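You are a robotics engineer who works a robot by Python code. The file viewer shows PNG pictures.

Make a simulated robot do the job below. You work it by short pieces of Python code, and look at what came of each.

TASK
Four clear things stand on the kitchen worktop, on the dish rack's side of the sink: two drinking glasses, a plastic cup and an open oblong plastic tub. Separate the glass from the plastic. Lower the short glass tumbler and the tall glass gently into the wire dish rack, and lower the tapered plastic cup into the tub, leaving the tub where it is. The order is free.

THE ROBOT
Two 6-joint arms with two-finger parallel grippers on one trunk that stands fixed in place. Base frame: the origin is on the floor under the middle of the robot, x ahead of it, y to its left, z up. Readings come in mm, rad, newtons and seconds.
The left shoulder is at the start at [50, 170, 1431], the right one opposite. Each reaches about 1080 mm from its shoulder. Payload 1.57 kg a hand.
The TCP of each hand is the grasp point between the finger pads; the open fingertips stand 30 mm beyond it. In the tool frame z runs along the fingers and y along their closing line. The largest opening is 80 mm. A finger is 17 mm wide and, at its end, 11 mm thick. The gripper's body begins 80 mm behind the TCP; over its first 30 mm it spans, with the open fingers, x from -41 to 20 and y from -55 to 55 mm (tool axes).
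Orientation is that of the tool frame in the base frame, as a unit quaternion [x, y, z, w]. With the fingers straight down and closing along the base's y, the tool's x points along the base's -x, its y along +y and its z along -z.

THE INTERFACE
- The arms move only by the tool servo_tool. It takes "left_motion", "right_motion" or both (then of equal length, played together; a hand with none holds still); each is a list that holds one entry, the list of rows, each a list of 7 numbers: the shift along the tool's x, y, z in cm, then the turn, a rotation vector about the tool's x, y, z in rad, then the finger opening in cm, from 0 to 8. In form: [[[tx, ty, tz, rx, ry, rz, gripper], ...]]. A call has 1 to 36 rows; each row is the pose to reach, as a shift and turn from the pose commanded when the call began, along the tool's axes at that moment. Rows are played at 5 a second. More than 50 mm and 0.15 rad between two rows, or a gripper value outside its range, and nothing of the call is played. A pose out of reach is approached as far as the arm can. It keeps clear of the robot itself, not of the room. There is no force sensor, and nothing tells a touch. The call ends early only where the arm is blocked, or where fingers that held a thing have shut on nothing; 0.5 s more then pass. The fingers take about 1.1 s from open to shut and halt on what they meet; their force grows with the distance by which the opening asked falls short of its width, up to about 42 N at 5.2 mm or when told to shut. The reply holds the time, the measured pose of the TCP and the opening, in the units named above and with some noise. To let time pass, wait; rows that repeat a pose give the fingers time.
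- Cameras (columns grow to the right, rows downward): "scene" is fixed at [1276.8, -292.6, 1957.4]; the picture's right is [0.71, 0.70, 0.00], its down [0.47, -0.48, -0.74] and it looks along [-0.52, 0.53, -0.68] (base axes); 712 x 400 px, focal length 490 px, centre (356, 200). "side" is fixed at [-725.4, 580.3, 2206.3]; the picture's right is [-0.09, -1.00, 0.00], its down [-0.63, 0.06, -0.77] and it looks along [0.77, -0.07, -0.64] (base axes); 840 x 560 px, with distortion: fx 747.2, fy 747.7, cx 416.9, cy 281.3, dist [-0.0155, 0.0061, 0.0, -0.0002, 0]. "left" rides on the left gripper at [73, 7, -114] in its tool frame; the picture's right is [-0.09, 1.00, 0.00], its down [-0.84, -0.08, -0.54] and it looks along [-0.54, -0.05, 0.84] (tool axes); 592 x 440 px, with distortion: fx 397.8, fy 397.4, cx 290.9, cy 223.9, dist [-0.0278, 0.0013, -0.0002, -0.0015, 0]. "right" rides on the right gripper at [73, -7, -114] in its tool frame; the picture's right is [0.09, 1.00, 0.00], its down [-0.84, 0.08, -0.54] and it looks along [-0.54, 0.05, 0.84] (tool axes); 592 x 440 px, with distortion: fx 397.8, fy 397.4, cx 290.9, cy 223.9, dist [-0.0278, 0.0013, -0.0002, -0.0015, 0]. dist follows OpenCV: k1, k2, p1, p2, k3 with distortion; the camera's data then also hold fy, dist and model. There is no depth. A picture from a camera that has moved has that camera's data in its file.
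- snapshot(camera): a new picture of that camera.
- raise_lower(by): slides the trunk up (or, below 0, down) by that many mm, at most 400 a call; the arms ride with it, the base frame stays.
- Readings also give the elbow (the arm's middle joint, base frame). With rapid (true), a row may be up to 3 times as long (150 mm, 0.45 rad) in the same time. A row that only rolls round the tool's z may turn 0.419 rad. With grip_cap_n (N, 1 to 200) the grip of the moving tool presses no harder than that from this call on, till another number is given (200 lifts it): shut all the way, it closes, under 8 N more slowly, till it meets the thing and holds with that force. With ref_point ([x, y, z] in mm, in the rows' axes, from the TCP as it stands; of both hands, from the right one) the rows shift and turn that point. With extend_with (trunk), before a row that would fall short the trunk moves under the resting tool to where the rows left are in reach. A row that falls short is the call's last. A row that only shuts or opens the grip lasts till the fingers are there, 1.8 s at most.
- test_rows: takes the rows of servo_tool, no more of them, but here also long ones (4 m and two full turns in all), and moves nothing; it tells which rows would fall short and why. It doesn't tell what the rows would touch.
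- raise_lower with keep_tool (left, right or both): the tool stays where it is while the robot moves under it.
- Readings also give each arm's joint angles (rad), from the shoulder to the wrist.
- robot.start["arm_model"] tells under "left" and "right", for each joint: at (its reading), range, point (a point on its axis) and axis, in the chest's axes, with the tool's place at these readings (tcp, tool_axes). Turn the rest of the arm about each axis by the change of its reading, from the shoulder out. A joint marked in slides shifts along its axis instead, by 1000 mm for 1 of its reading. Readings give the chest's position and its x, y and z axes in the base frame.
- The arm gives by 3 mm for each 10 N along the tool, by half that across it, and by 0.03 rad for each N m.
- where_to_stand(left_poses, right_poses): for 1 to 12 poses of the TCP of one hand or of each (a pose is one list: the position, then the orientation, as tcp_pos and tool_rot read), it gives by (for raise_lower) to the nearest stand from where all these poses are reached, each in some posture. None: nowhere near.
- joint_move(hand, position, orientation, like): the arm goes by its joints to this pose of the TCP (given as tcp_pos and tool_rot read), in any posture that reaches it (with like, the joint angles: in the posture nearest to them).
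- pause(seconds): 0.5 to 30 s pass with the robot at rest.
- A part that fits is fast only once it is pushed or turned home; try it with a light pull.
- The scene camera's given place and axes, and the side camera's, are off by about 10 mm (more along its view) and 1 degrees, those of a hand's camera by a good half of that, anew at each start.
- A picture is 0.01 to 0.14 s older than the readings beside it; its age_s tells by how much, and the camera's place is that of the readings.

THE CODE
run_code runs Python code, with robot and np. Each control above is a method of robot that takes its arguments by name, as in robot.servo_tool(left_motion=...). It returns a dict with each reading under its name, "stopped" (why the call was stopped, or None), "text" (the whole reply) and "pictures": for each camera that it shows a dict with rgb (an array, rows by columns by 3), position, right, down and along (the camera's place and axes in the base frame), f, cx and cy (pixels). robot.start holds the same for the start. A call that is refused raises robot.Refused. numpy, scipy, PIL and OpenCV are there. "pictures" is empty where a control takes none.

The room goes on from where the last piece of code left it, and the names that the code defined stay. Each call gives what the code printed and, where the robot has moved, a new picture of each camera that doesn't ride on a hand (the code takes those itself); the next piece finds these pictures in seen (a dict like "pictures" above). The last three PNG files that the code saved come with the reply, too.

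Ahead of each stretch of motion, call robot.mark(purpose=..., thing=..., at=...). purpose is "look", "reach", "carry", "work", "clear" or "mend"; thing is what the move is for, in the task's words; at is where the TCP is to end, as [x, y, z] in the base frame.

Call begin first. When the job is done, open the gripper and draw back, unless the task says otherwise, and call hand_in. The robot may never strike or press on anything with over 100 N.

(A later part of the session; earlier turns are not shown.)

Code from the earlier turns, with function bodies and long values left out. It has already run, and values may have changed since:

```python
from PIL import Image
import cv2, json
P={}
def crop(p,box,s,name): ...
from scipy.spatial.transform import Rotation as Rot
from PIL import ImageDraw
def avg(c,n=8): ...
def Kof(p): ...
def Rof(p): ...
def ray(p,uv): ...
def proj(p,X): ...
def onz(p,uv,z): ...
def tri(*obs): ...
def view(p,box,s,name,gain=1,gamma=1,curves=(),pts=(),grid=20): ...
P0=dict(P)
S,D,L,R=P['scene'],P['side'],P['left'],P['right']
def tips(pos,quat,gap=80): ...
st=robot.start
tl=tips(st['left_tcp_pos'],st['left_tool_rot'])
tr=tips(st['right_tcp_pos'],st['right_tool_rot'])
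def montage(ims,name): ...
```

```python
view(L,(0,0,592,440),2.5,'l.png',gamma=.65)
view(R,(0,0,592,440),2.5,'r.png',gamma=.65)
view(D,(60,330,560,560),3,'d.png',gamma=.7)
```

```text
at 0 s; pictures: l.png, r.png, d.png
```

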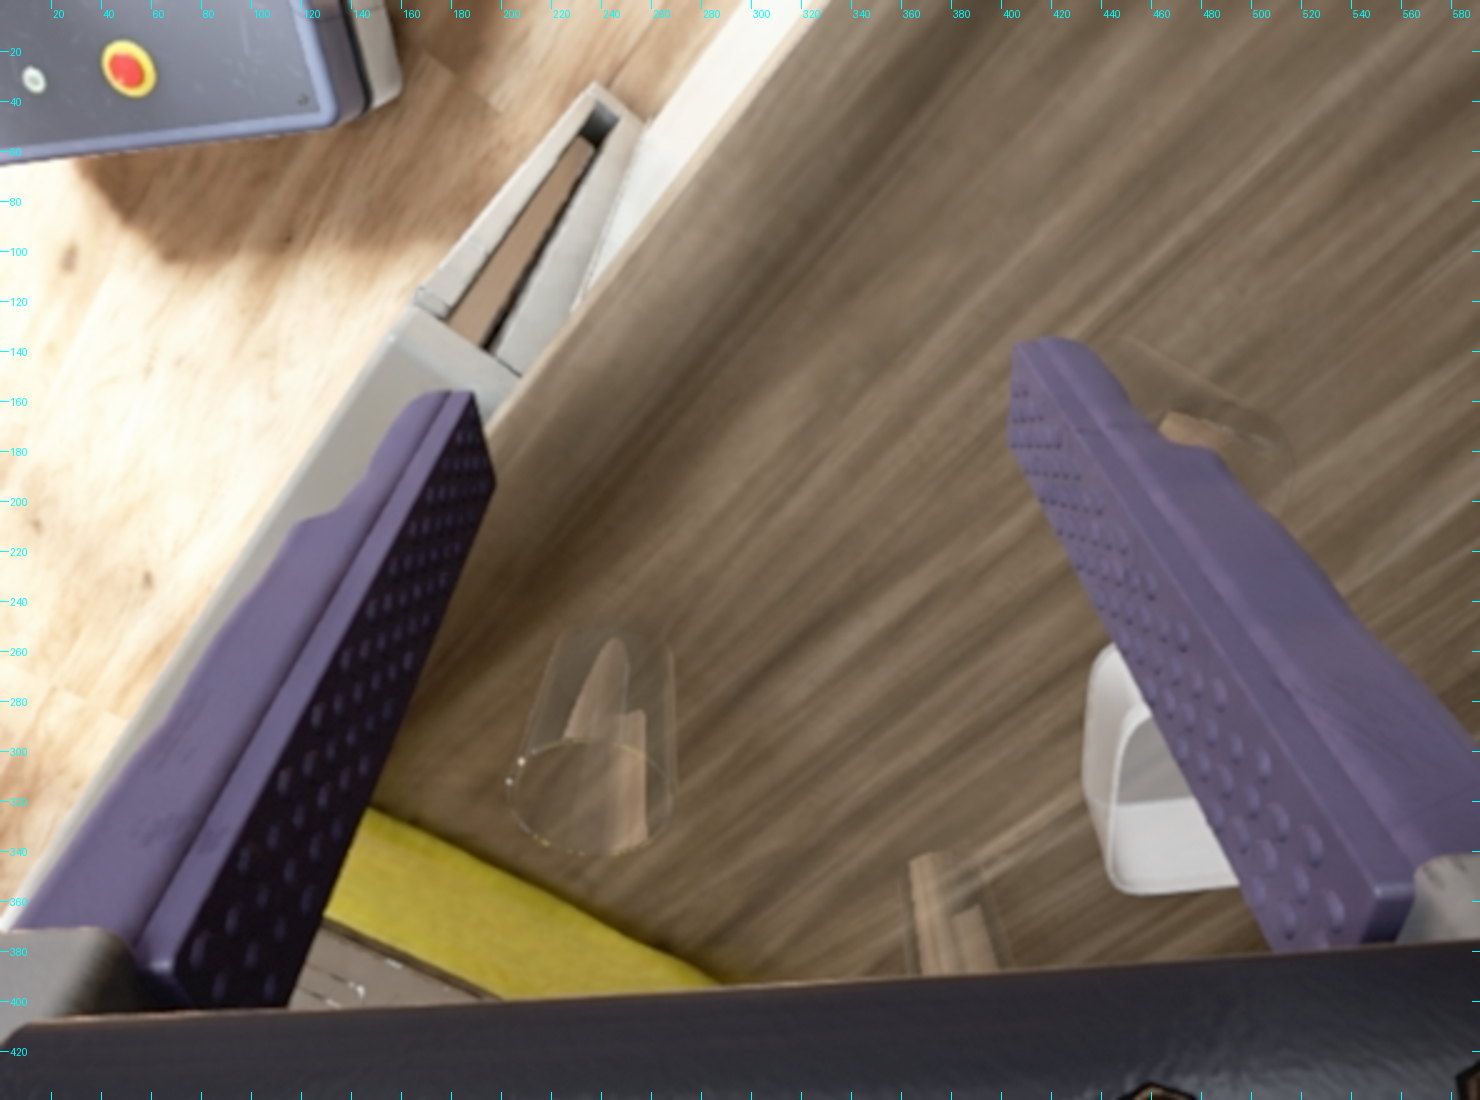

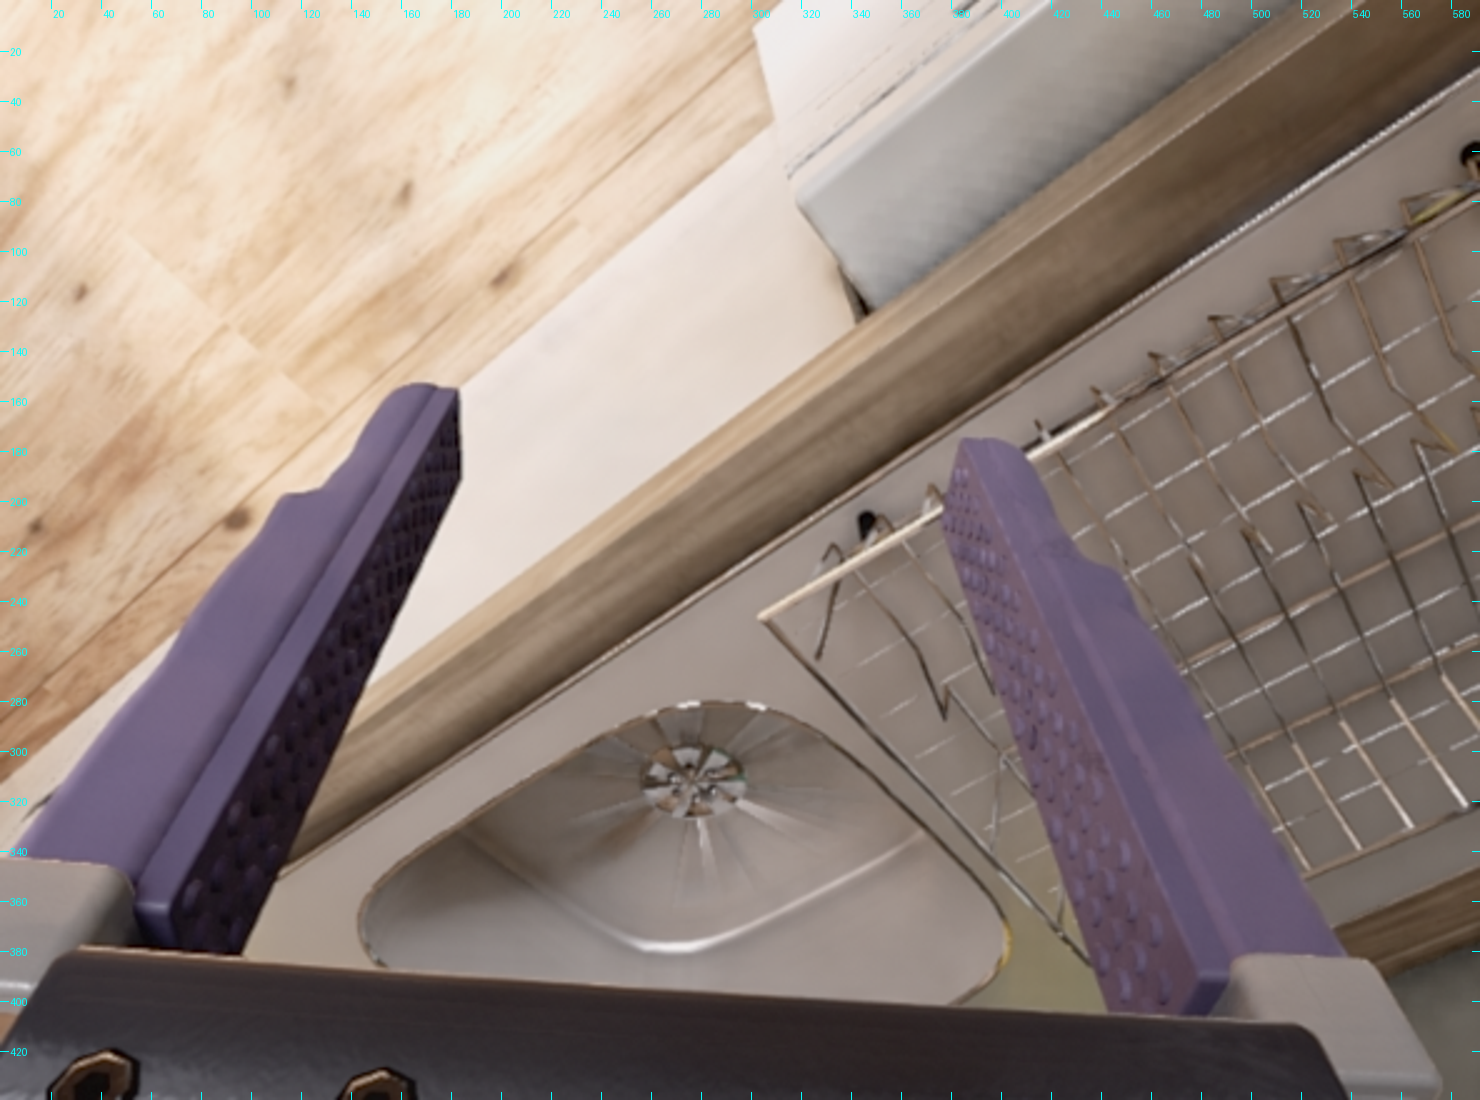

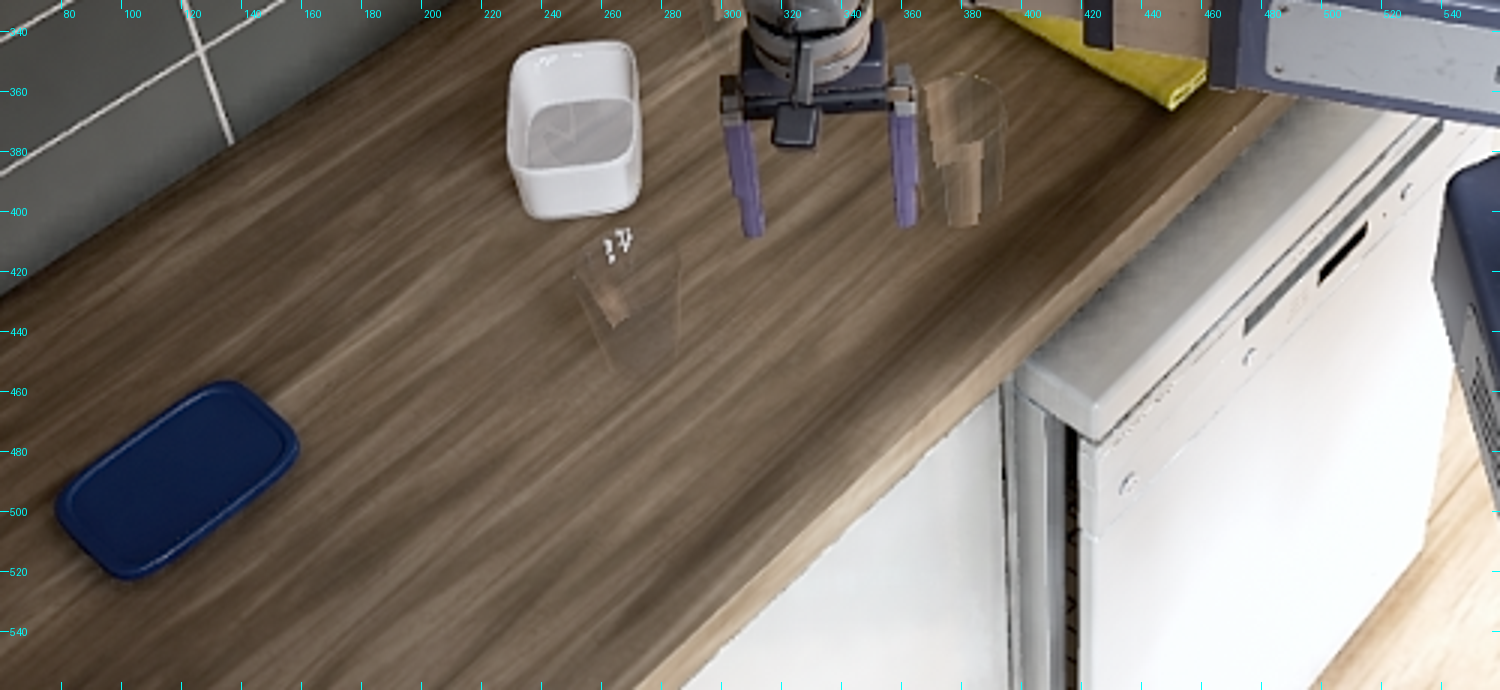

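```python
view(S,(170,170,370,400),5,'a.png',gamma=.9,grid=10)
view(S,(300,0,560,230),4.5,'b.png',gamma=.7,grid=10)
for c in ['left','right']:
    a=np.array([robot.snapshot(camera=c)['pictures'][c]['position'] for i in range(6)]);print(a)
print(L['position'],R['position'])
```

```text
[[ 131.1  644.6 1323.3]
 [ 131.1  644.6 1323.3]
 [ 131.1  644.6 1323.3]
 [ 131.1  644.6 1323.3]
 [ 131.1  644.6 1323.3]
 [ 131.1  644.6 1323.3]]
[[6.1200e+02 3.0000e-01 1.3253e+03]
 [6.1200e+02 3.0000e-01 1.3253e+03]
 [6.1200e+02 3.0000e-01 1.3253e+03]
 [6.1200e+02 3.0000e-01 1.3253e+03]
 [6.1200e+02 3.0000e-01 1.3253e+03]
 [6.1200e+02 3.0000e-01 1.3253e+03]]
[ 131.1  644.6 1323.3] [6.1200e+02 3.0000e-01 1.3253e+03]
at 0 s; pictures: a.png, b.png
```

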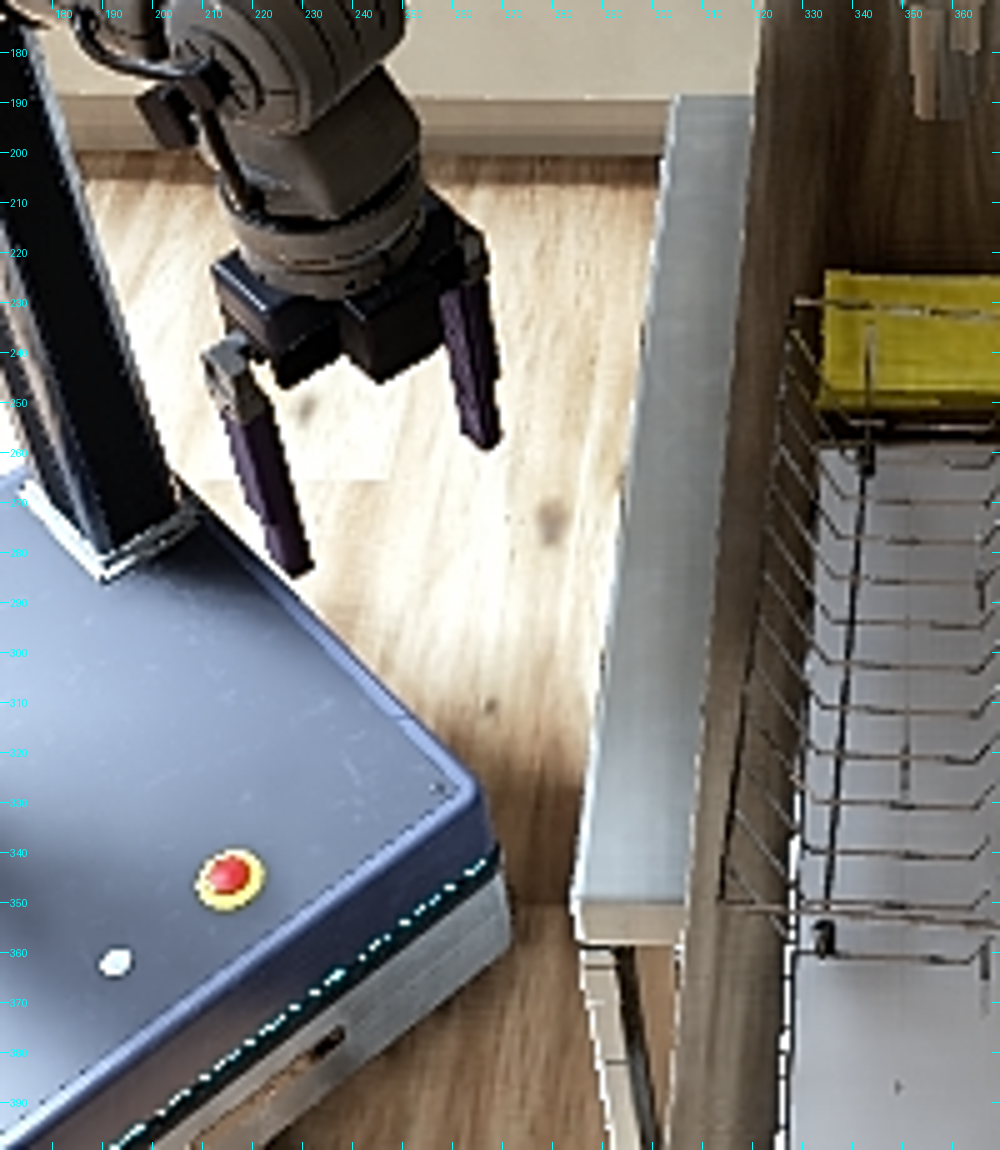

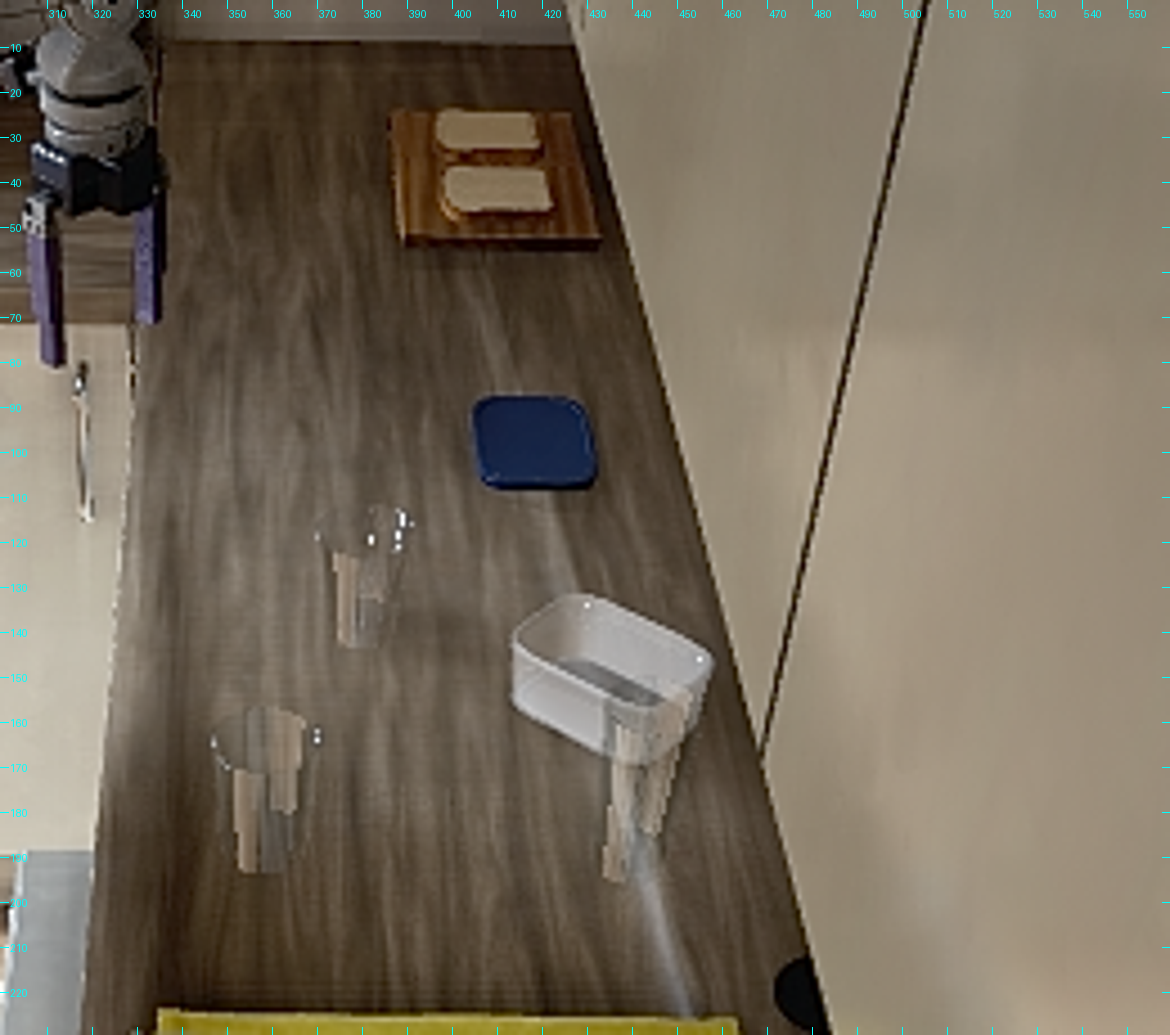

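```python
from scipy.optimize import least_squares
MNT={'left':(np.array([73,7,-114.]),np.array([[-0.0915,0.9958,0],[-0.8375,-0.0770,-0.541],[-0.5387,-0.0495,0.841]])),
     'right':(np.array([73,-7,-114.]),np.array([[0.0915,0.9958,0],[-0.8375,0.0770,-0.541],[-0.5387,0.0495,0.841]]))}
def fixcam(p,d):
    q=dict(p); M=Rot.from_rotvec(d[3:]).as_matrix()@Rof(p); q['position']=p['position']+d[:3]; q['right'],q['down'],q['along']=M; return q
def handcam(p,hand,pos,quat,d,dt=np.zeros(6)):
    q=dict(p); Rt=Rot.from_rotvec(dt[3:]).as_matrix()@Rot.from_quat(quat).as_matrix()
    t,M=MNT[hand]; u,s,vt=np.linalg.svd(M); M=u@vt
    M=Rot.from_rotvec(d[3:]).as_matrix()@M@Rt.T
    q['position']=np.array(pos)+dt[:3]+Rt@(t+d[:3]); q['right'],q['down'],q['along']=M; q['tcp']=np.array(pos)+dt[:3]; q['Rt']=Rt; return q
OBS={'rackA':{'S':(313.5,350),'D':(560.5,250.7),'R':(303.8,246.5)},
'rackB':{'S':(459.7,362),'D':(470.8,214)},
'rackC':{'S':(446,239.3),'D':(388,269)},
'footA':{'S':(334,357.5),'D':(538.3,277.5),'R':(346,209)},
'footB':{'S':(435.5,363.5),'D':(473,244)},
'footD':{'S':(343,262),'R':(589.5,61)},
'tumb':{'S':(358.5,163.7),'D':(380.5,365.7),'L':(235.5,318.5)},
'lid':{'S':(418.2,97),'D':(118.3,488.5)},
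'estop':{'S':(215.5,345.5),'L':(50.8,27)},
'btn':{'S':(192.5,362),'L':(13,31.5)},
'screw':{'S':(257.3,327),'L':(120.7,39)},
'dwL':{'S':(304.8,188.8),'D':(425,466),'L':(158,134)},
'dwR':{'S':(285.3,349.5),'R':(319,81)},
}
def build(x):
    C={'S':fixcam(P0['scene'],x[0:6]),'D':fixcam(P0['side'],x[6:12]),
    'L':handcam(P0['left'],'left',st['left_tcp_pos'],st['left_tool_rot'],x[12:18],x[24:30]),
    'R':handcam(P0['right'],'right',st['right_tcp_pos'],st['right_tool_rot'],x[18:24],x[30:36])}
    return C
names=list(OBS)
C0=build(np.zeros(36))
X0=np.array([tri(*[(C0[c],uv) for c,uv in OBS[n].items()])[0] for n in names])
def T(c,v): return c['tcp']+c['Rt']@np.array(v,float)
def res(x,verbose=False):
    C=build(x); r=[]
    for o in(0,6): r+=list(x[o:o+3]/10)+list(x[o+3:o+6]/0.015)
    for o in(12,18): r+=list(x[o:o+3]/5)+list(x[o+3:o+6]/0.009)
    for o in(24,30): r+=list(x[o:o+3]/1)+list(x[o+3:o+6]/0.002)
    w,zt,wb,zb,g=x[36:41]; r+=[(w-8)/1,(zt-30)/.7,(wb-8.5)/3,(zb+60)/20,(g-40)/.5]
    X=x[41:].reshape(-1,3)
    def add(n,c,Xp,uv,s):
        e=proj(C[c],Xp)[0]-uv; r.extend(e/s)
        if verbose: print(n,c,e.round(1))
    for n,Xp in zip(names,X):
        for c,uv in OBS[n].items(): add(n,c,Xp,uv,(.6 if c in'SD' else 1)*(2 if n[:2]=='dw' else 1))
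    for c,uvs in [('L',[(188.5,156.3),(197.5,193.5),(405,137.5),(403,177.5),(68,385),(549,354)]),('R',[(183,155.5),(184,190.5),(384,175),(376,208),(66.5,362),(479,389)])]:
        for v,uv in zip([(w,-g,zt),(-w,-g,zt),(w,g,zt),(-w,g,zt),(wb,-g,zb),(wb,g,zb)],uvs): add('pad',c,T(C[c],v),uv,1.2)
    for c,h,v,uv in [('D','L',(7.5,45,30),(310.8,408.5)),('D','L',(7.5,-45,30),(361.3,405)),('D','R',(7.5,45,30),(581.3,235.8)),('D','R',(7.5,-45,30),(619.2,234)),
        ('S','L',(0,45,30),(332.2,70.2)),('S','L',(0,-45,30),(311.2,79.8)),('S','R',(0,45,30),(265.8,256.3)),('S','R',(0,-45,30),(228.2,281.8))]:
        add('tip'+h,c,T(C[h],v),uv,.8)
    i=names.index; r+=[(X[i('rackA'),2]-X[i('rackB'),2])/1.5,(X[i('rackA'),2]-X[i('rackC'),2])/1.5,(X[i('footA'),2]-X[i('footB'),2])/2,(X[i('footA'),2]-X[i('footD'),2])/2,(X[i('dwL'),2]-X[i('dwR'),2])/4]
    return np.array(r)
x0=np.r_[np.zeros(36),8,30,8.5,-60,40,X0.ravel()]
sol=least_squares(res,x0,x_scale='jac'); x=sol.x; res(x,True)
np.set_printoptions(suppress=True,precision=3,linewidth=150)
print(sol.cost,x[:36].reshape(6,6),x[36:41]); 
for n,Xp in zip(names,x[41:].reshape(-1,3)): print(n,Xp)
cov=np.linalg.inv(sol.jac.T@sol.jac); print(np.sqrt(np.diag(cov))[41:].reshape(-1,3))
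C=build(x); XC=x.copy()
```

```text
rackA S [0.7 1.6]
rackA D [0.2 2. ]
rackA R [ 0.8 -0.8]
rackB S [-0.2 -0.7]
rackB D [ 0.3 -1.6]
rackC S [-0.5 -0.8]
rackC D [ 0.  -1.3]
footA S [-0.  -0.3]
footA D [0.2 0.3]
footA R [-0.1  0.6]
footB S [0.1 0.2]
footB D [-0.   0.5]
footD S [-0.6  0.3]
footD R [0.6 0.5]
tumb S [-0.4  0.4]
tumb D [-0.7  0.4]
tumb L [-0.5  0.8]
lid S [ 0.4 -0.3]
lid D [0.2 0.2]
estop S [-0. -0.]
estop L [0. 0.]
btn S [0.1 0. ]
btn L [-0.2 -0.1]
screw S [-0.2 -0. ]
screw L [0.3 0.1]
dwL S [0.3 0.1]
dwL D [ 0.4 -0.2]
dwL L [ 0.3 -0.6]
dwR S [ 0.2 -0.3]
dwR R [-0.4  0. ]
pad L [0.2 0.3]
pad L [0.6 0.1]
pad L [ 0.  -0.2]
pad L [-0.5 -1.2]
pad L [ 0.1 -0.2]
pad L [-0.1  0.5]
pad R [-0.7  0. ]
pad R [0.  0.6]
pad R [-0.2 -0.3]
pad R [-0.9  0.2]
pad R [0.1 0.5]
pad R [ 0.5 -0.9]
tipL D [0.7 0.4]
tipL D [ 0.1 -0.2]
tipR D [-0.3 -0.3]
tipR D [-1.1 -1. ]
tipL S [0.7 0.3]
tipL S [0.5 0.2]
tipR S [-0.4 -0.1]
tipR S [ 0.1 -1.2]
47.458318961776264 [[ -5.678   6.171  -1.792   0.01   -0.002   0.024]
 [ -5.819  -5.987 -13.162  -0.021   0.001  -0.013]
 [ -7.416  -3.545   3.8     0.011   0.     -0.004]
 [  2.892   1.932  -2.608   0.011  -0.01    0.009]
 [  0.089   0.005   0.999  -0.     -0.001  -0.   ]
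 [  0.026  -0.007  -0.85    0.002  -0.     -0.   ]] [  8.037  29.565   8.67  -68.556  40.64 ]
rackA [ 838.562   42.015 1009.14 ]
rackB [1066.548  248.195 1005.365]
rackC [ 830.116  506.14  1005.602]
footA [842.363  94.142 925.568]
footB [1015.389  248.167  927.573]
footD [652.265 301.235 924.437]
tumb [ 459.694  550.099 1014.579]
lid [ 251.953 1098.216  930.979]
estop [211.651  49.14  255.139]
btn [210.855 -49.523 254.269]
screw [256.467 211.824 256.002]
dwL [297.438 466.485 859.133]
dwR [715.636  47.722 858.588]
[[1.873 1.466 2.092]
 [2.621 2.29  2.425]
 [2.35  2.193 2.196]
 [2.056 1.604 2.468]
 [2.629 2.239 2.726]
 [1.989 2.328 2.883]
 [2.041 1.462 2.036]
 [3.072 3.423 3.599]
 [4.587 3.645 7.023]
 [4.706 3.9   7.011]
 [4.384 3.324 7.115]
 [2.643 2.145 3.6  ]
 [2.564 2.327 4.278]]
at 0 s; pictures: none, as the robot has not moved
```

```python
res_a=res
def res2(x):
    r=res_a(x); r[-5:-3]*=0.1; return r
sol=least_squares(res2,x,x_scale='jac'); x=sol.x; res(x,True)
print(sol.cost,x[:36].reshape(6,6),x[36:41]); 
for n,Xp in zip(names,x[41:].reshape(-1,3)): print(n,Xp)
C=build(x); XC=x.copy()
def ortho(p,z,x0,x1,y0,y1,s=1.):
    xs=np.arange(x0,x1,s);ys=np.arange(y1,y0,-s);G=np.stack(np.meshgrid(xs,ys),-1).reshape(-1,2)
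    uv=proj(p,np.c_[G,np.full(len(G),z)]).reshape(len(ys),len(xs),2).astype(np.float32)
    return cv2.remap(p['rgbf'].astype(np.float32),uv[...,0],uv[...,1],cv2.INTER_CUBIC)
ims=[ortho(C[c],918,150,750,350,1050) for c in 'SDL']
Image.fromarray((255*(np.clip(np.hstack(ims)/170,0,1))**.8).astype(np.uint8)).save('a.png')
```

```text
rackA S [0.2 0.1]
rackA D [0.9 0.5]
rackA R [0.7 0.4]
rackB S [-0. -0.]
rackB D [-0.  -0.1]
rackC S [-0.3  0.1]
rackC D [-0.3 -0.3]
footA S [ 0.3 -0. ]
footA D [0.1 0. ]
footA R [-0.3 -0.3]
footB S [ 0.2 -0.1]
footB D [0.2 0.1]
footD S [-0.3  0.2]
footD R [0.3 0.2]
tumb S [-0.6  0.4]
tumb D [-0.7  0.2]
tumb L [-0.4  0.6]
lid S [ 0.1 -0.1]
lid D [0.1 0. ]
estop S [0. 0.]
estop L [-0. -0.]
btn S [0.2 0.1]
btn L [-0.2 -0.1]
screw S [-0.1 -0. ]
screw L [0.2 0.1]
dwL S [-0.   0.1]
dwL D [-0.3 -0.4]
dwL L [-0.4 -0.5]
dwR S [ 0.5 -0. ]
dwR R [-0.5 -0.5]
pad L [0.4 0.6]
pad L [0.8 0.3]
pad L [ 0.2 -0.2]
pad L [-0.2 -1.2]
pad L [-0.2 -0.3]
pad L [-0.3  0.4]
pad R [-0.3 -0.1]
pad R [0.3 0.5]
pad R [ 0.  -0.3]
pad R [-0.5  0.2]
pad R [-0.1  0.3]
pad R [ 0.2 -0.5]
tipL D [0.8 0. ]
tipL D [ 0.  -0.1]
tipR D [-0.  -0.1]
tipR D [-0.9 -0.5]
tipL S [ 0.4 -0.3]
tipL S [ 0.2 -0.2]
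tipR S [-0.4  0.1]
tipR S [ 0.1 -0.7]
17.40438951904026 [[-5.096 11.671 -5.135  0.011  0.002  0.016]
 [ 3.871  0.768  1.703 -0.01  -0.004 -0.003]
 [-8.369 -3.288  3.415  0.004  0.003 -0.004]
 [ 2.041  2.128 -3.008  0.005 -0.008  0.01 ]
 [-0.021 -0.081  0.293 -0.001 -0.    -0.001]
 [ 0.033 -0.043 -0.259  0.001  0.     0.   ]] [  8.018  29.636   8.045 -68.548  40.645]
rackA [ 835.222   40.791 1013.942]
rackB [1063.265  249.449  994.797]
rackC [827.844 506.839 995.694]
footA [840.159  92.977 924.014]
footB [1011.689  246.999  923.835]
footD [650.709 300.399 923.547]
tumb [ 458.256  549.02  1011.51 ]
lid [ 248.78  1098.458  922.418]
estop [203.115  45.812 253.342]
btn [202.055 -52.911 252.939]
screw [248.415 208.541 253.108]
dwL [294.599 464.415 857.467]
dwR [713.417  46.49  858.117]
at 0 s; pictures: a.png
```

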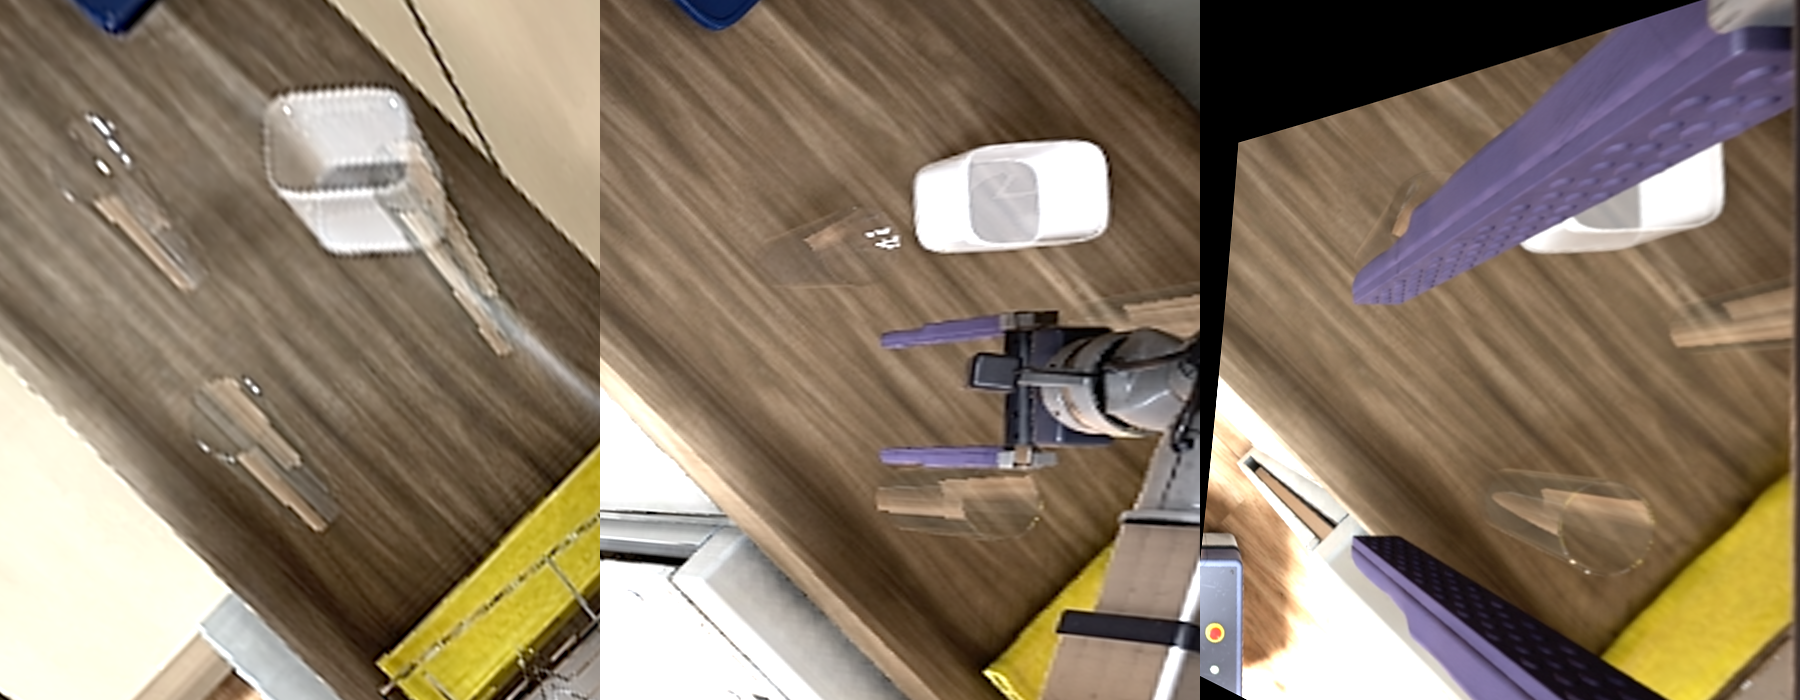

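```python
from scipy.ndimage import gaussian_filter as gf
def hp(a): a=np.log(a.mean(-1)+5); return gf(a,1.5)-gf(a,8)
for z in range(900,932,3):
    out=[]
    for box in [(380,600,600,680),(240,420,560,620)]:
        a,b=[hp(ortho(C[c],z,*box)) for c in 'SL']; out.append(np.corrcoef(a.ravel(),b.ravel())[0,1])
    print(z,np.round(out,3))
def circ(c,r,z,n=60):
    t=np.linspace(0,2*np.pi,n); return np.c_[c[0]+r*np.cos(t),c[1]+r*np.sin(t),np.full(n,z)]
print(tri((C['S'],(380.5,117.3)),(C['D'],(268.5,418.7))))
print(tri((C['S'],(443.5,155.5)),(C['D'],(300,303))))
print(tri((C['S'],(439.5,190.5)),(C['L'],(378,353))))
tum=[circ((458.3,549),33,1011.5),circ((458.3,549),30,915)]
cup=[circ((332,788),35,1008),circ((332,788),24,915)]
tal=[circ((645,722),27,1058),circ((645,722),26,915)]
cs=tum+cup+tal
view(C['S'],(330,100,480,210),8,'a.png',gamma=.75,grid=10,curves=cs)
view(C['D'],(210,280,420,470),5.5,'b.png',gamma=.75,grid=10,curves=cs)
view(C['L'],(150,100,560,410),3,'c.png',gamma=.75,curves=cs)
# cabinet lower front edge
print('cab',tri((C['S'],(469,169)),(C['D'],(292,175))))
for uv in [(0,345),(292,175),(479,76)]: print(onz(C['D'],uv,1350))
for uv in [(426,0),(469,169),(530,400)]: print(onz(C['S'],uv,1350))
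```

```text
900 [-0.055  0.256]
903 [0.038 0.279]
906 [0.179 0.314]
909 [0.356 0.357]
912 [0.515 0.392]
915 [0.604 0.419]
918 [0.537 0.402]
921 [0.356 0.358]
924 [0.181 0.319]
927 [0.037 0.278]
930 [-0.073  0.244]
(array([ 329.645,  787.751, 1008.984]), [0.7, 0.7])
(array([ 642.507,  725.542, 1052.91 ]), [0.8, 0.8])
(array([649.496, 725.367, 917.256]), [1.0, 1.0])
cab (array([ 827.544,  664.371, 1221.77 ]), [89.0, 89.0])
[ 233.05  1181.699 1350.   ]
[ 731.59   716.945 1350.   ]
[1213.183  219.424 1350.   ]
[ 314.731  992.887 1350.   ]
[ 910.849  394.15  1350.   ]
[1233.701   73.858 1350.   ]
at 0 s; pictures: a.png, b.png, c.png
```

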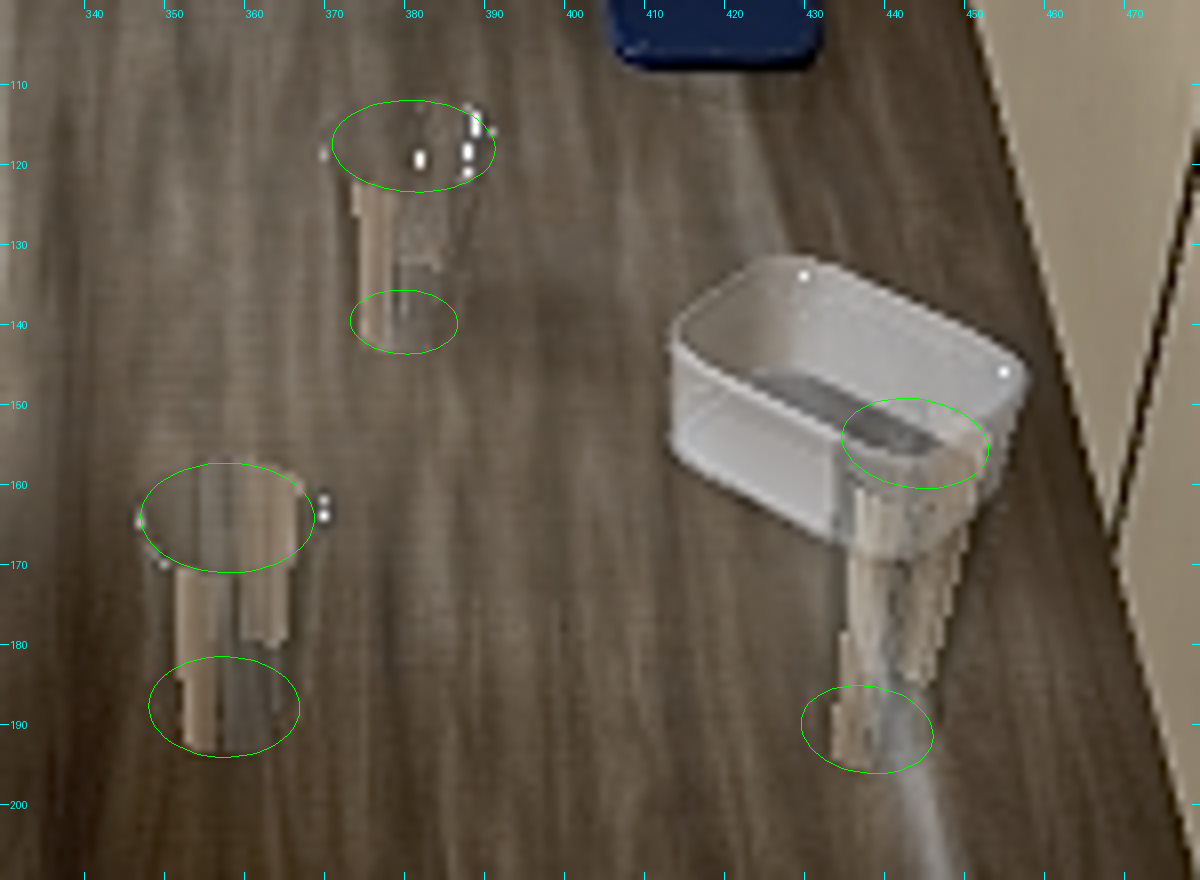

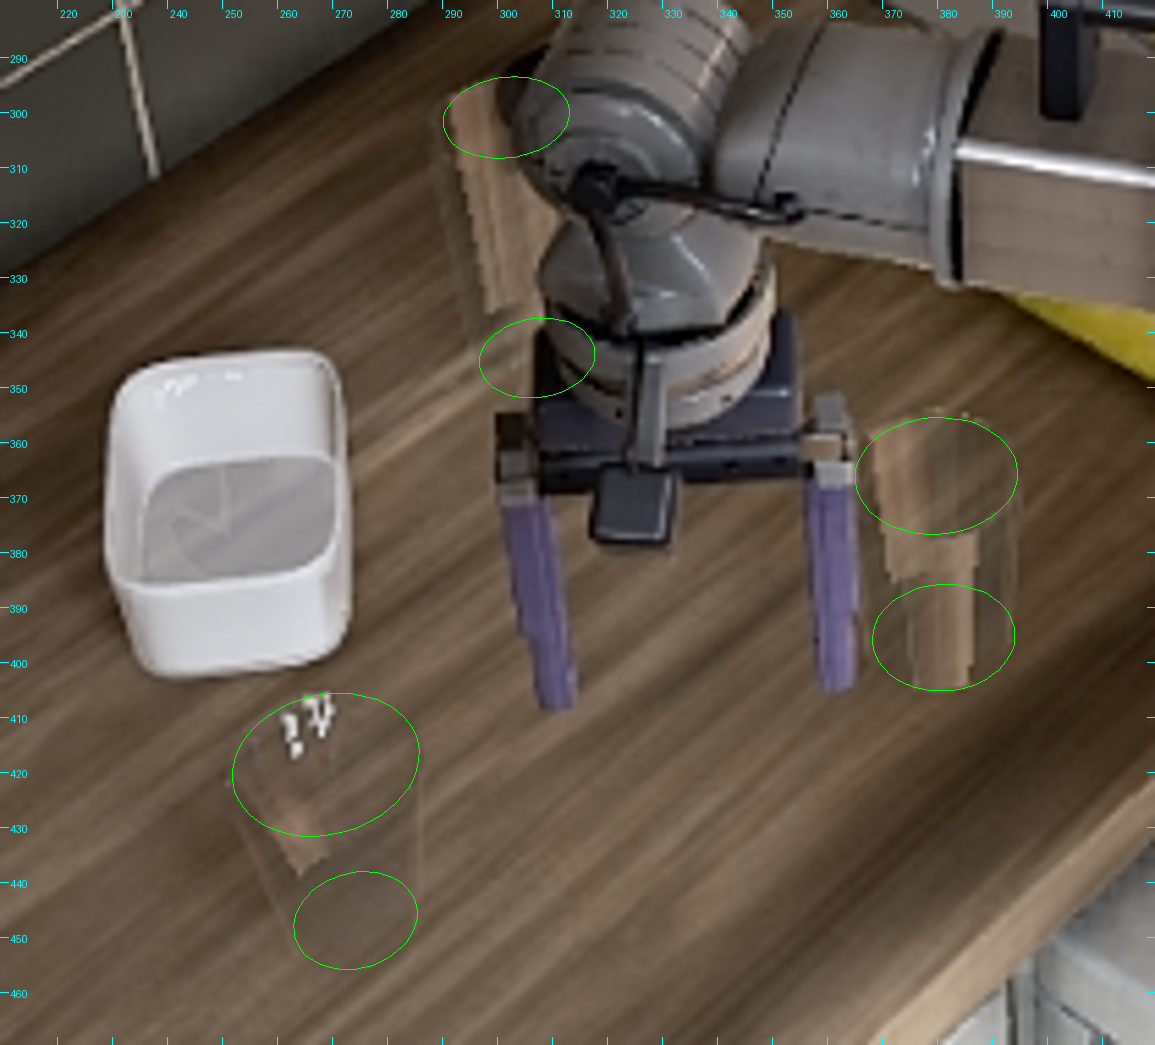

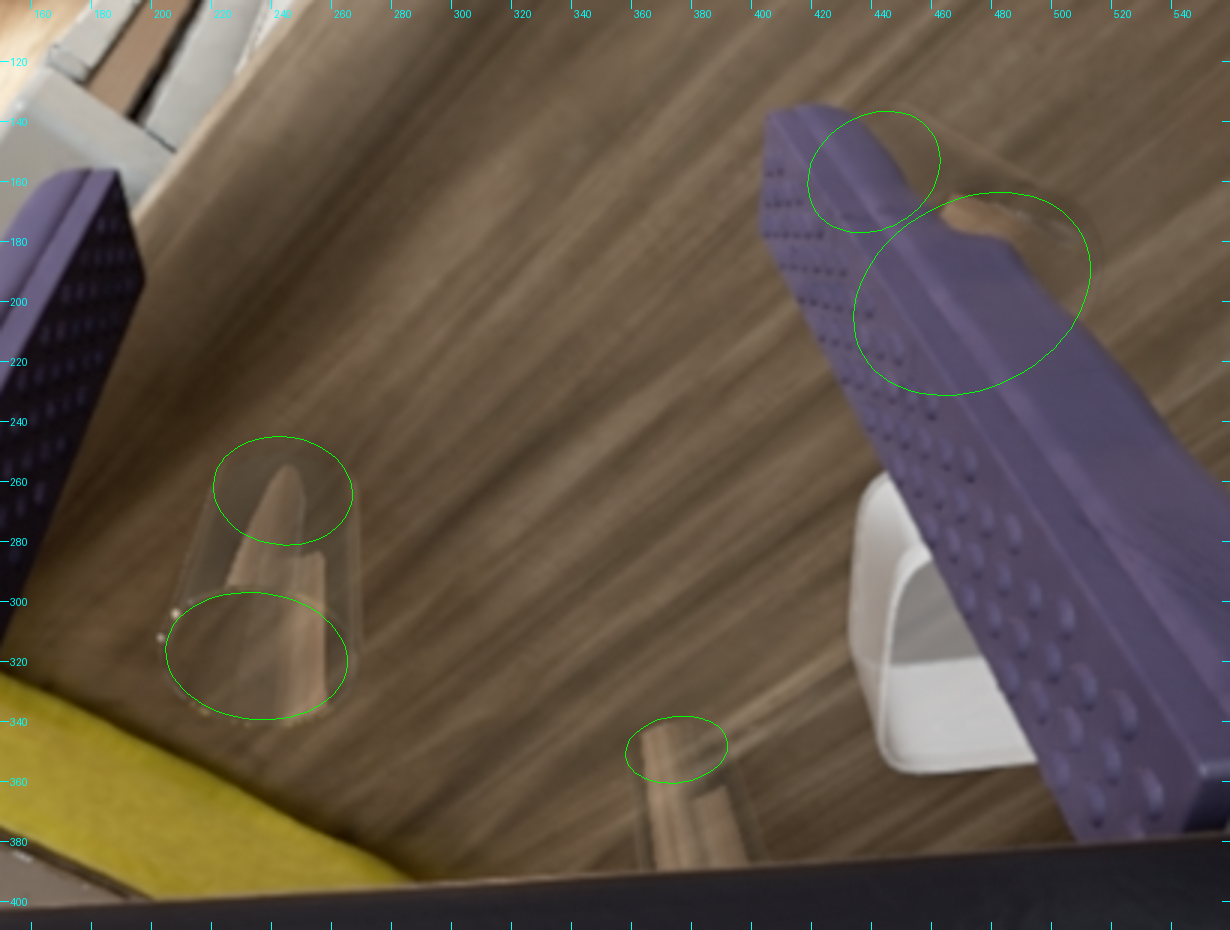

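```python
# cabinet edge
def plane(p,a,b):
    o,v1=ray(p,a);_,v2=ray(p,b);n=np.cross(v1,v2);return n/np.linalg.norm(n),o
n,o=plane(C['S'],(426,0),(469,169))
for uv in [(292,175),(479,76)]:
    o2,v=ray(C['D'],uv);X=o2+v*((o-o2)@n)/(v@n);print('cab',X,X[0]+X[1])
# rack
A=np.array([835.2,40.8]);B=np.array([1063.3,249.4]);Cc=np.array([827.8,506.8])
U=(Cc-B)/np.linalg.norm(Cc-B);W=np.array([U[1],-U[0]]);print(U,W,(B-A)/np.linalg.norm(B-A),np.degrees(np.arctan2(W[1],W[0])))
ru=lambda X:np.array([(X[:2]-A)@U,(X[:2]-A)@W,X[2]])
X,e=tri((C['S'],(403.3,364)),(C['R'],(400.5,301.5)),(C['D'],(496.5,249)));print('floor',ru(X),e)
X,e=tri((C['S'],(328.5,360)),(C['R'],(332,217.5)));print('floor',ru(X),e)
for v in [257,264.5,272,280,288.3,297,305.5,314.7,323.7,333.3,343.3,353.5,364.3]: print(ru(onz(C['S'],(410,v),935)))
for uv in [(334,311),(365,312.5),(378,313),(402.5,314),(433,315.5),(438,316)]: print('w',ru(onz(C['S'],uv,935)))
def rrect(c,a,b,r,z,yaw):
    pts=[]
    for k,(sx,sy) in enumerate([(1,1),(-1,1),(-1,-1),(1,-1)]):
        for t in np.linspace(k*np.pi/2,(k+1)*np.pi/2,8): pts.append([sx*(a-r)+r*np.cos(t),sy*(b-r)+r*np.sin(t)])
    pts.append(pts[0]);pts=np.array(pts)@np.array([[np.cos(yaw),np.sin(yaw)],[-np.sin(yaw),np.cos(yaw)]])+c
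    return np.c_[pts,np.full(len(pts),z)]
X,e=tri((C['S'],(435.5,144)),(C['D'],(250.5,364.7)));print('tub rim',X,e)
tub=[rrect(X[:2],68,49,22,X[2],0.03),rrect(X[:2],62,43,20,915,0.03)]
montage([view(C['S'],(400,120,470,180),8,'/tmp/t.jpg',gamma=.75,grid=10,curves=tub),view(C['D'],(215,330,290,415),6,'/tmp/t.jpg',gamma=.75,grid=10,curves=tub),view(C['L'],(410,240,530,370),4,'/tmp/t.jpg',gamma=.75,curves=tub)],'a.png')
for dz in [2,5,10,20]:
    print(dz,robot.test_rows(left_motion=[[[0,0,dz,0,0,0,8]]])['text'])
```

```text
cab [ 551.213  700.079 1456.504] 1251.292333330031
cab [ 993.626  260.465 1447.369] 1254.0909249035458
[-0.675  0.738] [0.738 0.675] [0.738 0.675] 42.455969040895454
floor [ 20.607 195.393 937.519] [0.7, 1.8, 1.4]
floor [ 19.552  28.408 941.45 ] [1.2, 1.2]
[334.856 220.128 935.   ]
[308.787 219.287 935.   ]
[283.453 218.469 935.   ]
[257.208 217.622 935.   ]
[230.789 216.77  935.   ]
[203.944 215.903 935.   ]
[178.515 215.082 935.   ]
[151.84  214.221 935.   ]
[126.56  213.406 935.   ]
[100.442 212.563 935.   ]
[ 74.12  211.713 935.   ]
[ 48.157 210.875 935.   ]
[ 21.593 210.018 935.   ]
w [152.226  28.947 935.   ]
w [152.094 104.722 935.   ]
w [152.408 136.41  935.   ]
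w [152.834 196.033 935.   ]
w [152.636 270.021 935.   ]
w [151.879 282.071 935.   ]
tub rim [529.21  844.908 972.486] [0.2, 0.2]
2 left hand would fall short: row 1 (row 1: the arm can't take that pose from this posture; short by 20.0 mm and 0.0 rad; no clear posture reaches the last pose from here; with extend_with the robot looks for a place from which the rows are in reach)
5 left hand would fall short: row 1 (row 1: the arm can't take that pose from this posture; short by 49.0 mm and 0.0 rad; the last pose is in reach with the trunk moved by -50.0 mm; with extend_with the robot looks for a place from which the rows are in reach)
10 left hand would fall short: row 1 (row 1: the arm can't take that pose from this posture; short by 99.0 mm and 0.0 rad; the last pose is in reach with the trunk moved by -100.0 mm; with extend_with the robot looks for a place from which the rows are in reach)
20 left hand would fall short: row 1 (row 1: the arm can't take that pose from this posture; short by 199.0 mm and 0.0 rad; the last pose is in reach with the trunk moved by -200.0 mm; with extend_with the robot looks for a place from which the rows are in reach)
at 0 s; pictures: scene, side, a.png
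```

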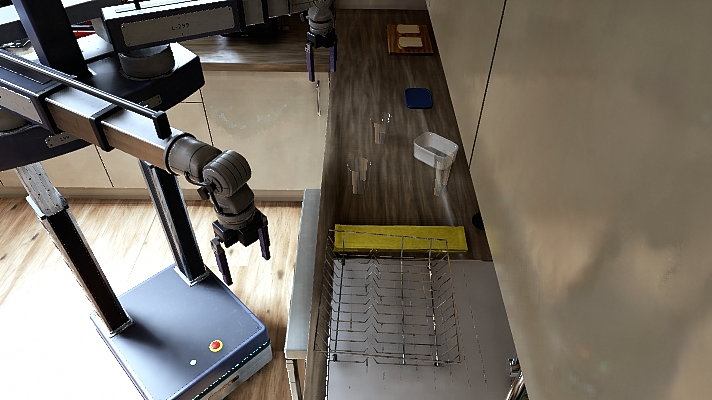

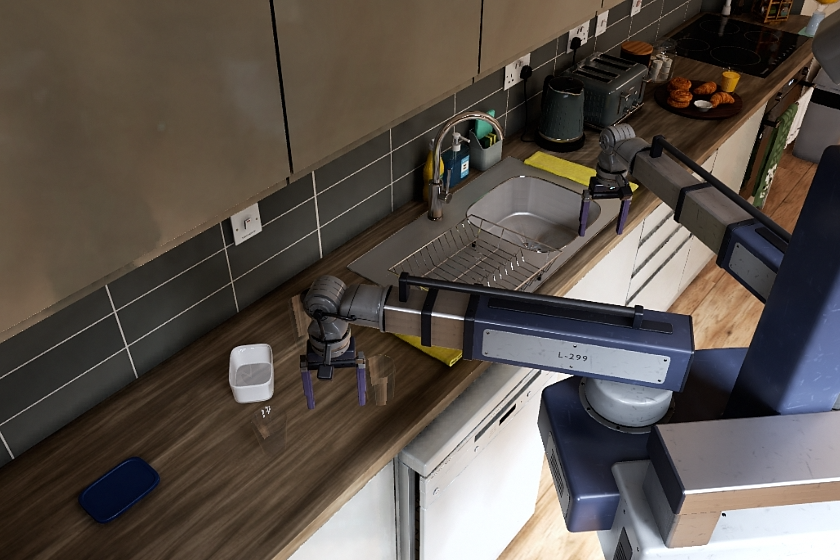

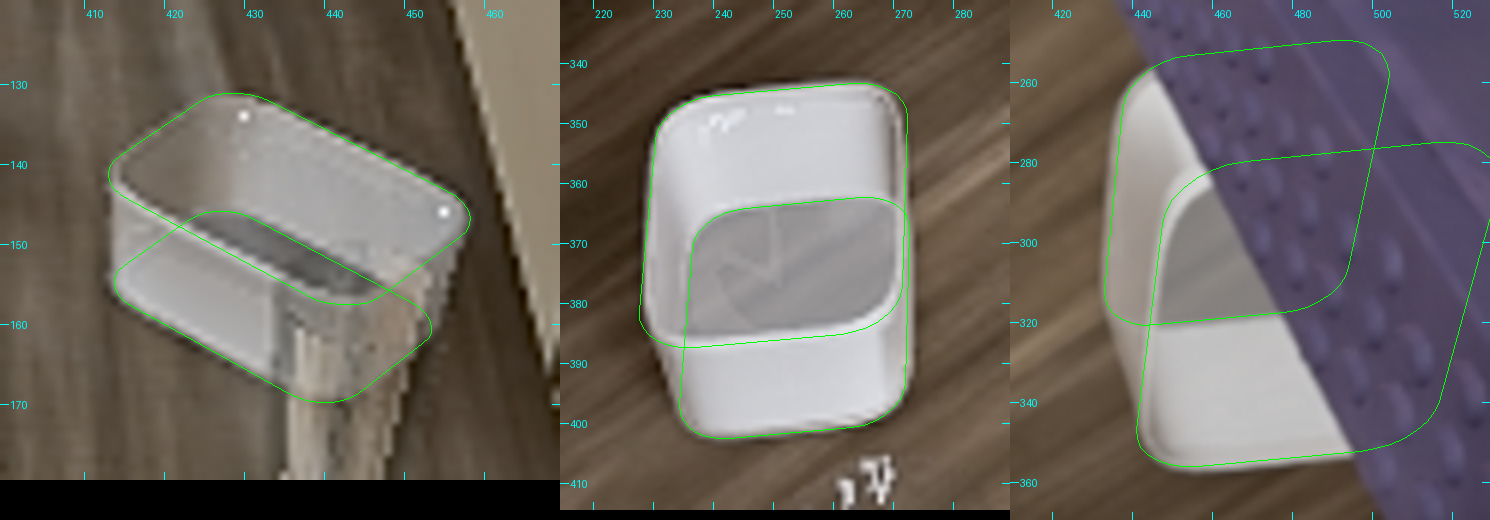

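```python
YAW=np.radians(42.5)
def Rtool(yaw): return Rot.from_rotvec([0,0,yaw]).as_matrix()@np.diag([-1.,1,-1])
cmd={'p':np.array([205.3,637.2,1208.5]),'yaw':0.,'g':8.}
log=[]
def show(r):
    global last; last=r; log.append((cmd['p'].copy(),r))
    j=r['left_joint angles']; rr=400+1000*(j[2]+j[3])
    print(r['stopped'],'t',r['clock'],'cmd',cmd['p'],'tcp',r['left_tcp_pos'],r['left_tool_rot'],'gap',r['left_finger_gap'],j,'fk',np.round([50+rr*np.cos(j[0]),170+rr*np.sin(j[0])],1),'chest',r['chest position'],r['trunk travel left (down, up)'])
def rows_to(xy,yaw=None,g=None,via=None,step=36,nmin=3):
    p0=cmd['p'][:2];p1=np.array(xy,float);yaw=cmd['yaw'] if yaw is None else yaw;g=cmd['g'] if g is None else g
    t=np.linspace(0,1,201)[:,None]
    path=p0+(p1-p0)*t if via is None else (1-t)**2*p0+2*t*(1-t)*np.array(via)+t**2*p1
    s=np.r_[0,np.cumsum(np.linalg.norm(np.diff(path,axis=0),axis=1))]
    n=int(max(nmin,np.ceil(s[-1]*1.571/step),np.ceil(abs(yaw-cmd['yaw'])*1.571/.135)))
    Rt=Rtool(cmd['yaw']);rows=[]
    for i in range(1,n+1):
        f=.5-.5*np.cos(np.pi*i/n); q=np.array([np.interp(f*s[-1],s,path[:,k]) for k in(0,1)])
        d=Rt.T@np.r_[q-p0,0]/10
        rows.append([float(d[0]),float(d[1]),0.,0.,0.,float(-(yaw-cmd['yaw'])*f),float(cmd['g']+(g-cmd['g'])*f)])
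    return rows,p1,yaw,g
def go(xy,**k):
    rows,p1,yaw,g=rows_to(xy,**k)
    r=robot.servo_tool(left_motion=[rows]); cmd['p'][:2]=p1;cmd['yaw']=yaw;cmd['g']=g; show(r); return r
def lift(z):
    r=robot.raise_lower(by=float(z-cmd['p'][2])); cmd['p'][2]=z; show(r); return r
def grip(g,cap=None):
    k={} if cap is None else {'grip_cap_n':cap}
    r=robot.servo_tool(left_motion=[[[0,0,0,0,0,0,g]]],**k); cmd['g']=g; show(r); return r
def hcam(n=6):
    p=avg('left',n); q=handcam(p,'left',cmd['p'].copy(),Rot.from_matrix(Rtool(cmd['yaw'])).as_quat(),XC[12:18]); q['raw']=p; return q
def fcams(n=6): return fixcam(avg('scene',n),XC[0:6]),fixcam(avg('side',n),XC[6:12])
robot.mark(purpose='reach',thing='tapered plastic cup',at=[331,789,1006])
r=lift(1068); print(r['text'])
H1=hcam()
r=go((330.5,788.5),yaw=YAW); print(r['text'])
H2=hcam()
cup=[circ((330.5,788.5),37.5,1008),circ((330.5,788.5),25.5,915)]
tum=[circ((458.5,549.3),36.3,1011),circ((458.5,549.3),32,915)]
view(H1,(0,0,592,440),2,'a.png',gamma=.7,curves=cup+tum)
view(H2,(0,0,592,440),2.5,'b.png',gamma=.7,curves=cup)
view(H2,(140,20,460,300),4,'c.png',gamma=.7)
```

```text
None t 1.9 cmd [ 205.3  637.2 1068. ] tcp [204.6, 637.4, 1067.5] [0.0, 1.0, 0.0, 0.001] gap 79.8 [1.25, 0.0, 0.047, 0.044, 0.0, -1.573, -1.25] fk [204.8 636. ] chest [0.3, 1.3, 1288.0] [-795.0, 175.0]
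clock: 1.9
left_tcp_pos: [204.6, 637.4, 1067.5]
left_tool_rot: [0.0, 1.0, 0.0, 0.001]
left_finger_gap: 79.8
left_joint angles: [1.25, 0.0, 0.047, 0.044, 0.0, -1.573, -1.25]
left_elbow: [172.1, 543.3, 1289.3]
right_tcp_pos: [682.9, 7.8, 1069.2]
right_tool_rot: [0.0, 1.0, -0.001, 0.0]
right_finger_gap: 80.0
right_joint angles: [-0.272, 0.0, 0.119, 0.14, -0.002, -1.571, 0.272]
right_elbow: [587.7, -19.5, 1288.9]
trunk travel left (down, up): [-795.0, 175.0]
chest position: [0.3, 1.3, 1288.0]
chest axes: [[1.0, 0.0, -0.0002], [0.0, 1.0, -0.001], [0.0002, 0.001, 1.0]]
None t 4.2 cmd [ 330.5  788.5 1068. ] tcp [329.1, 788.7, 1067.2] [-0.365, 0.931, 0.0, 0.001] gap 79.8 [1.145, 0.0, 0.14, 0.138, 0.0, -1.567, -0.398] fk [330.  787.5] chest [0.2, 1.3, 1288.5] [-795.0, 175.0]
clock: 4.2
left_tcp_pos: [329.1, 788.7, 1067.2]
left_tool_rot: [-0.365, 0.931, 0.0, 0.001]
left_finger_gap: 79.8
left_joint angles: [1.145, 0.0, 0.14, 0.138, 0.0, -1.567, -0.398]
left_elbow: [288.6, 694.9, 1290.1]
right_tcp_pos: [682.8, 7.7, 1069.7]
right_tool_rot: [0.0, 1.0, -0.001, 0.0]
right_finger_gap: 80.0
right_joint angles: [-0.272, 0.0, 0.119, 0.14, -0.002, -1.571, 0.272]
right_elbow: [587.9, -20.9, 1286.7]
left joints allow a turn about the tool's z of: [2.618, -3.316]
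trunk travel left (down, up): [-795.0, 175.0]
chest position: [0.2, 1.3, 1288.5]
chest axes: [[1.0, 0.0, -0.0002], [0.0, 1.0, -0.001], [0.0002, 0.001, 1.0]]
at 4 s; pictures: scene, side, a.png, b.png, c.png
```

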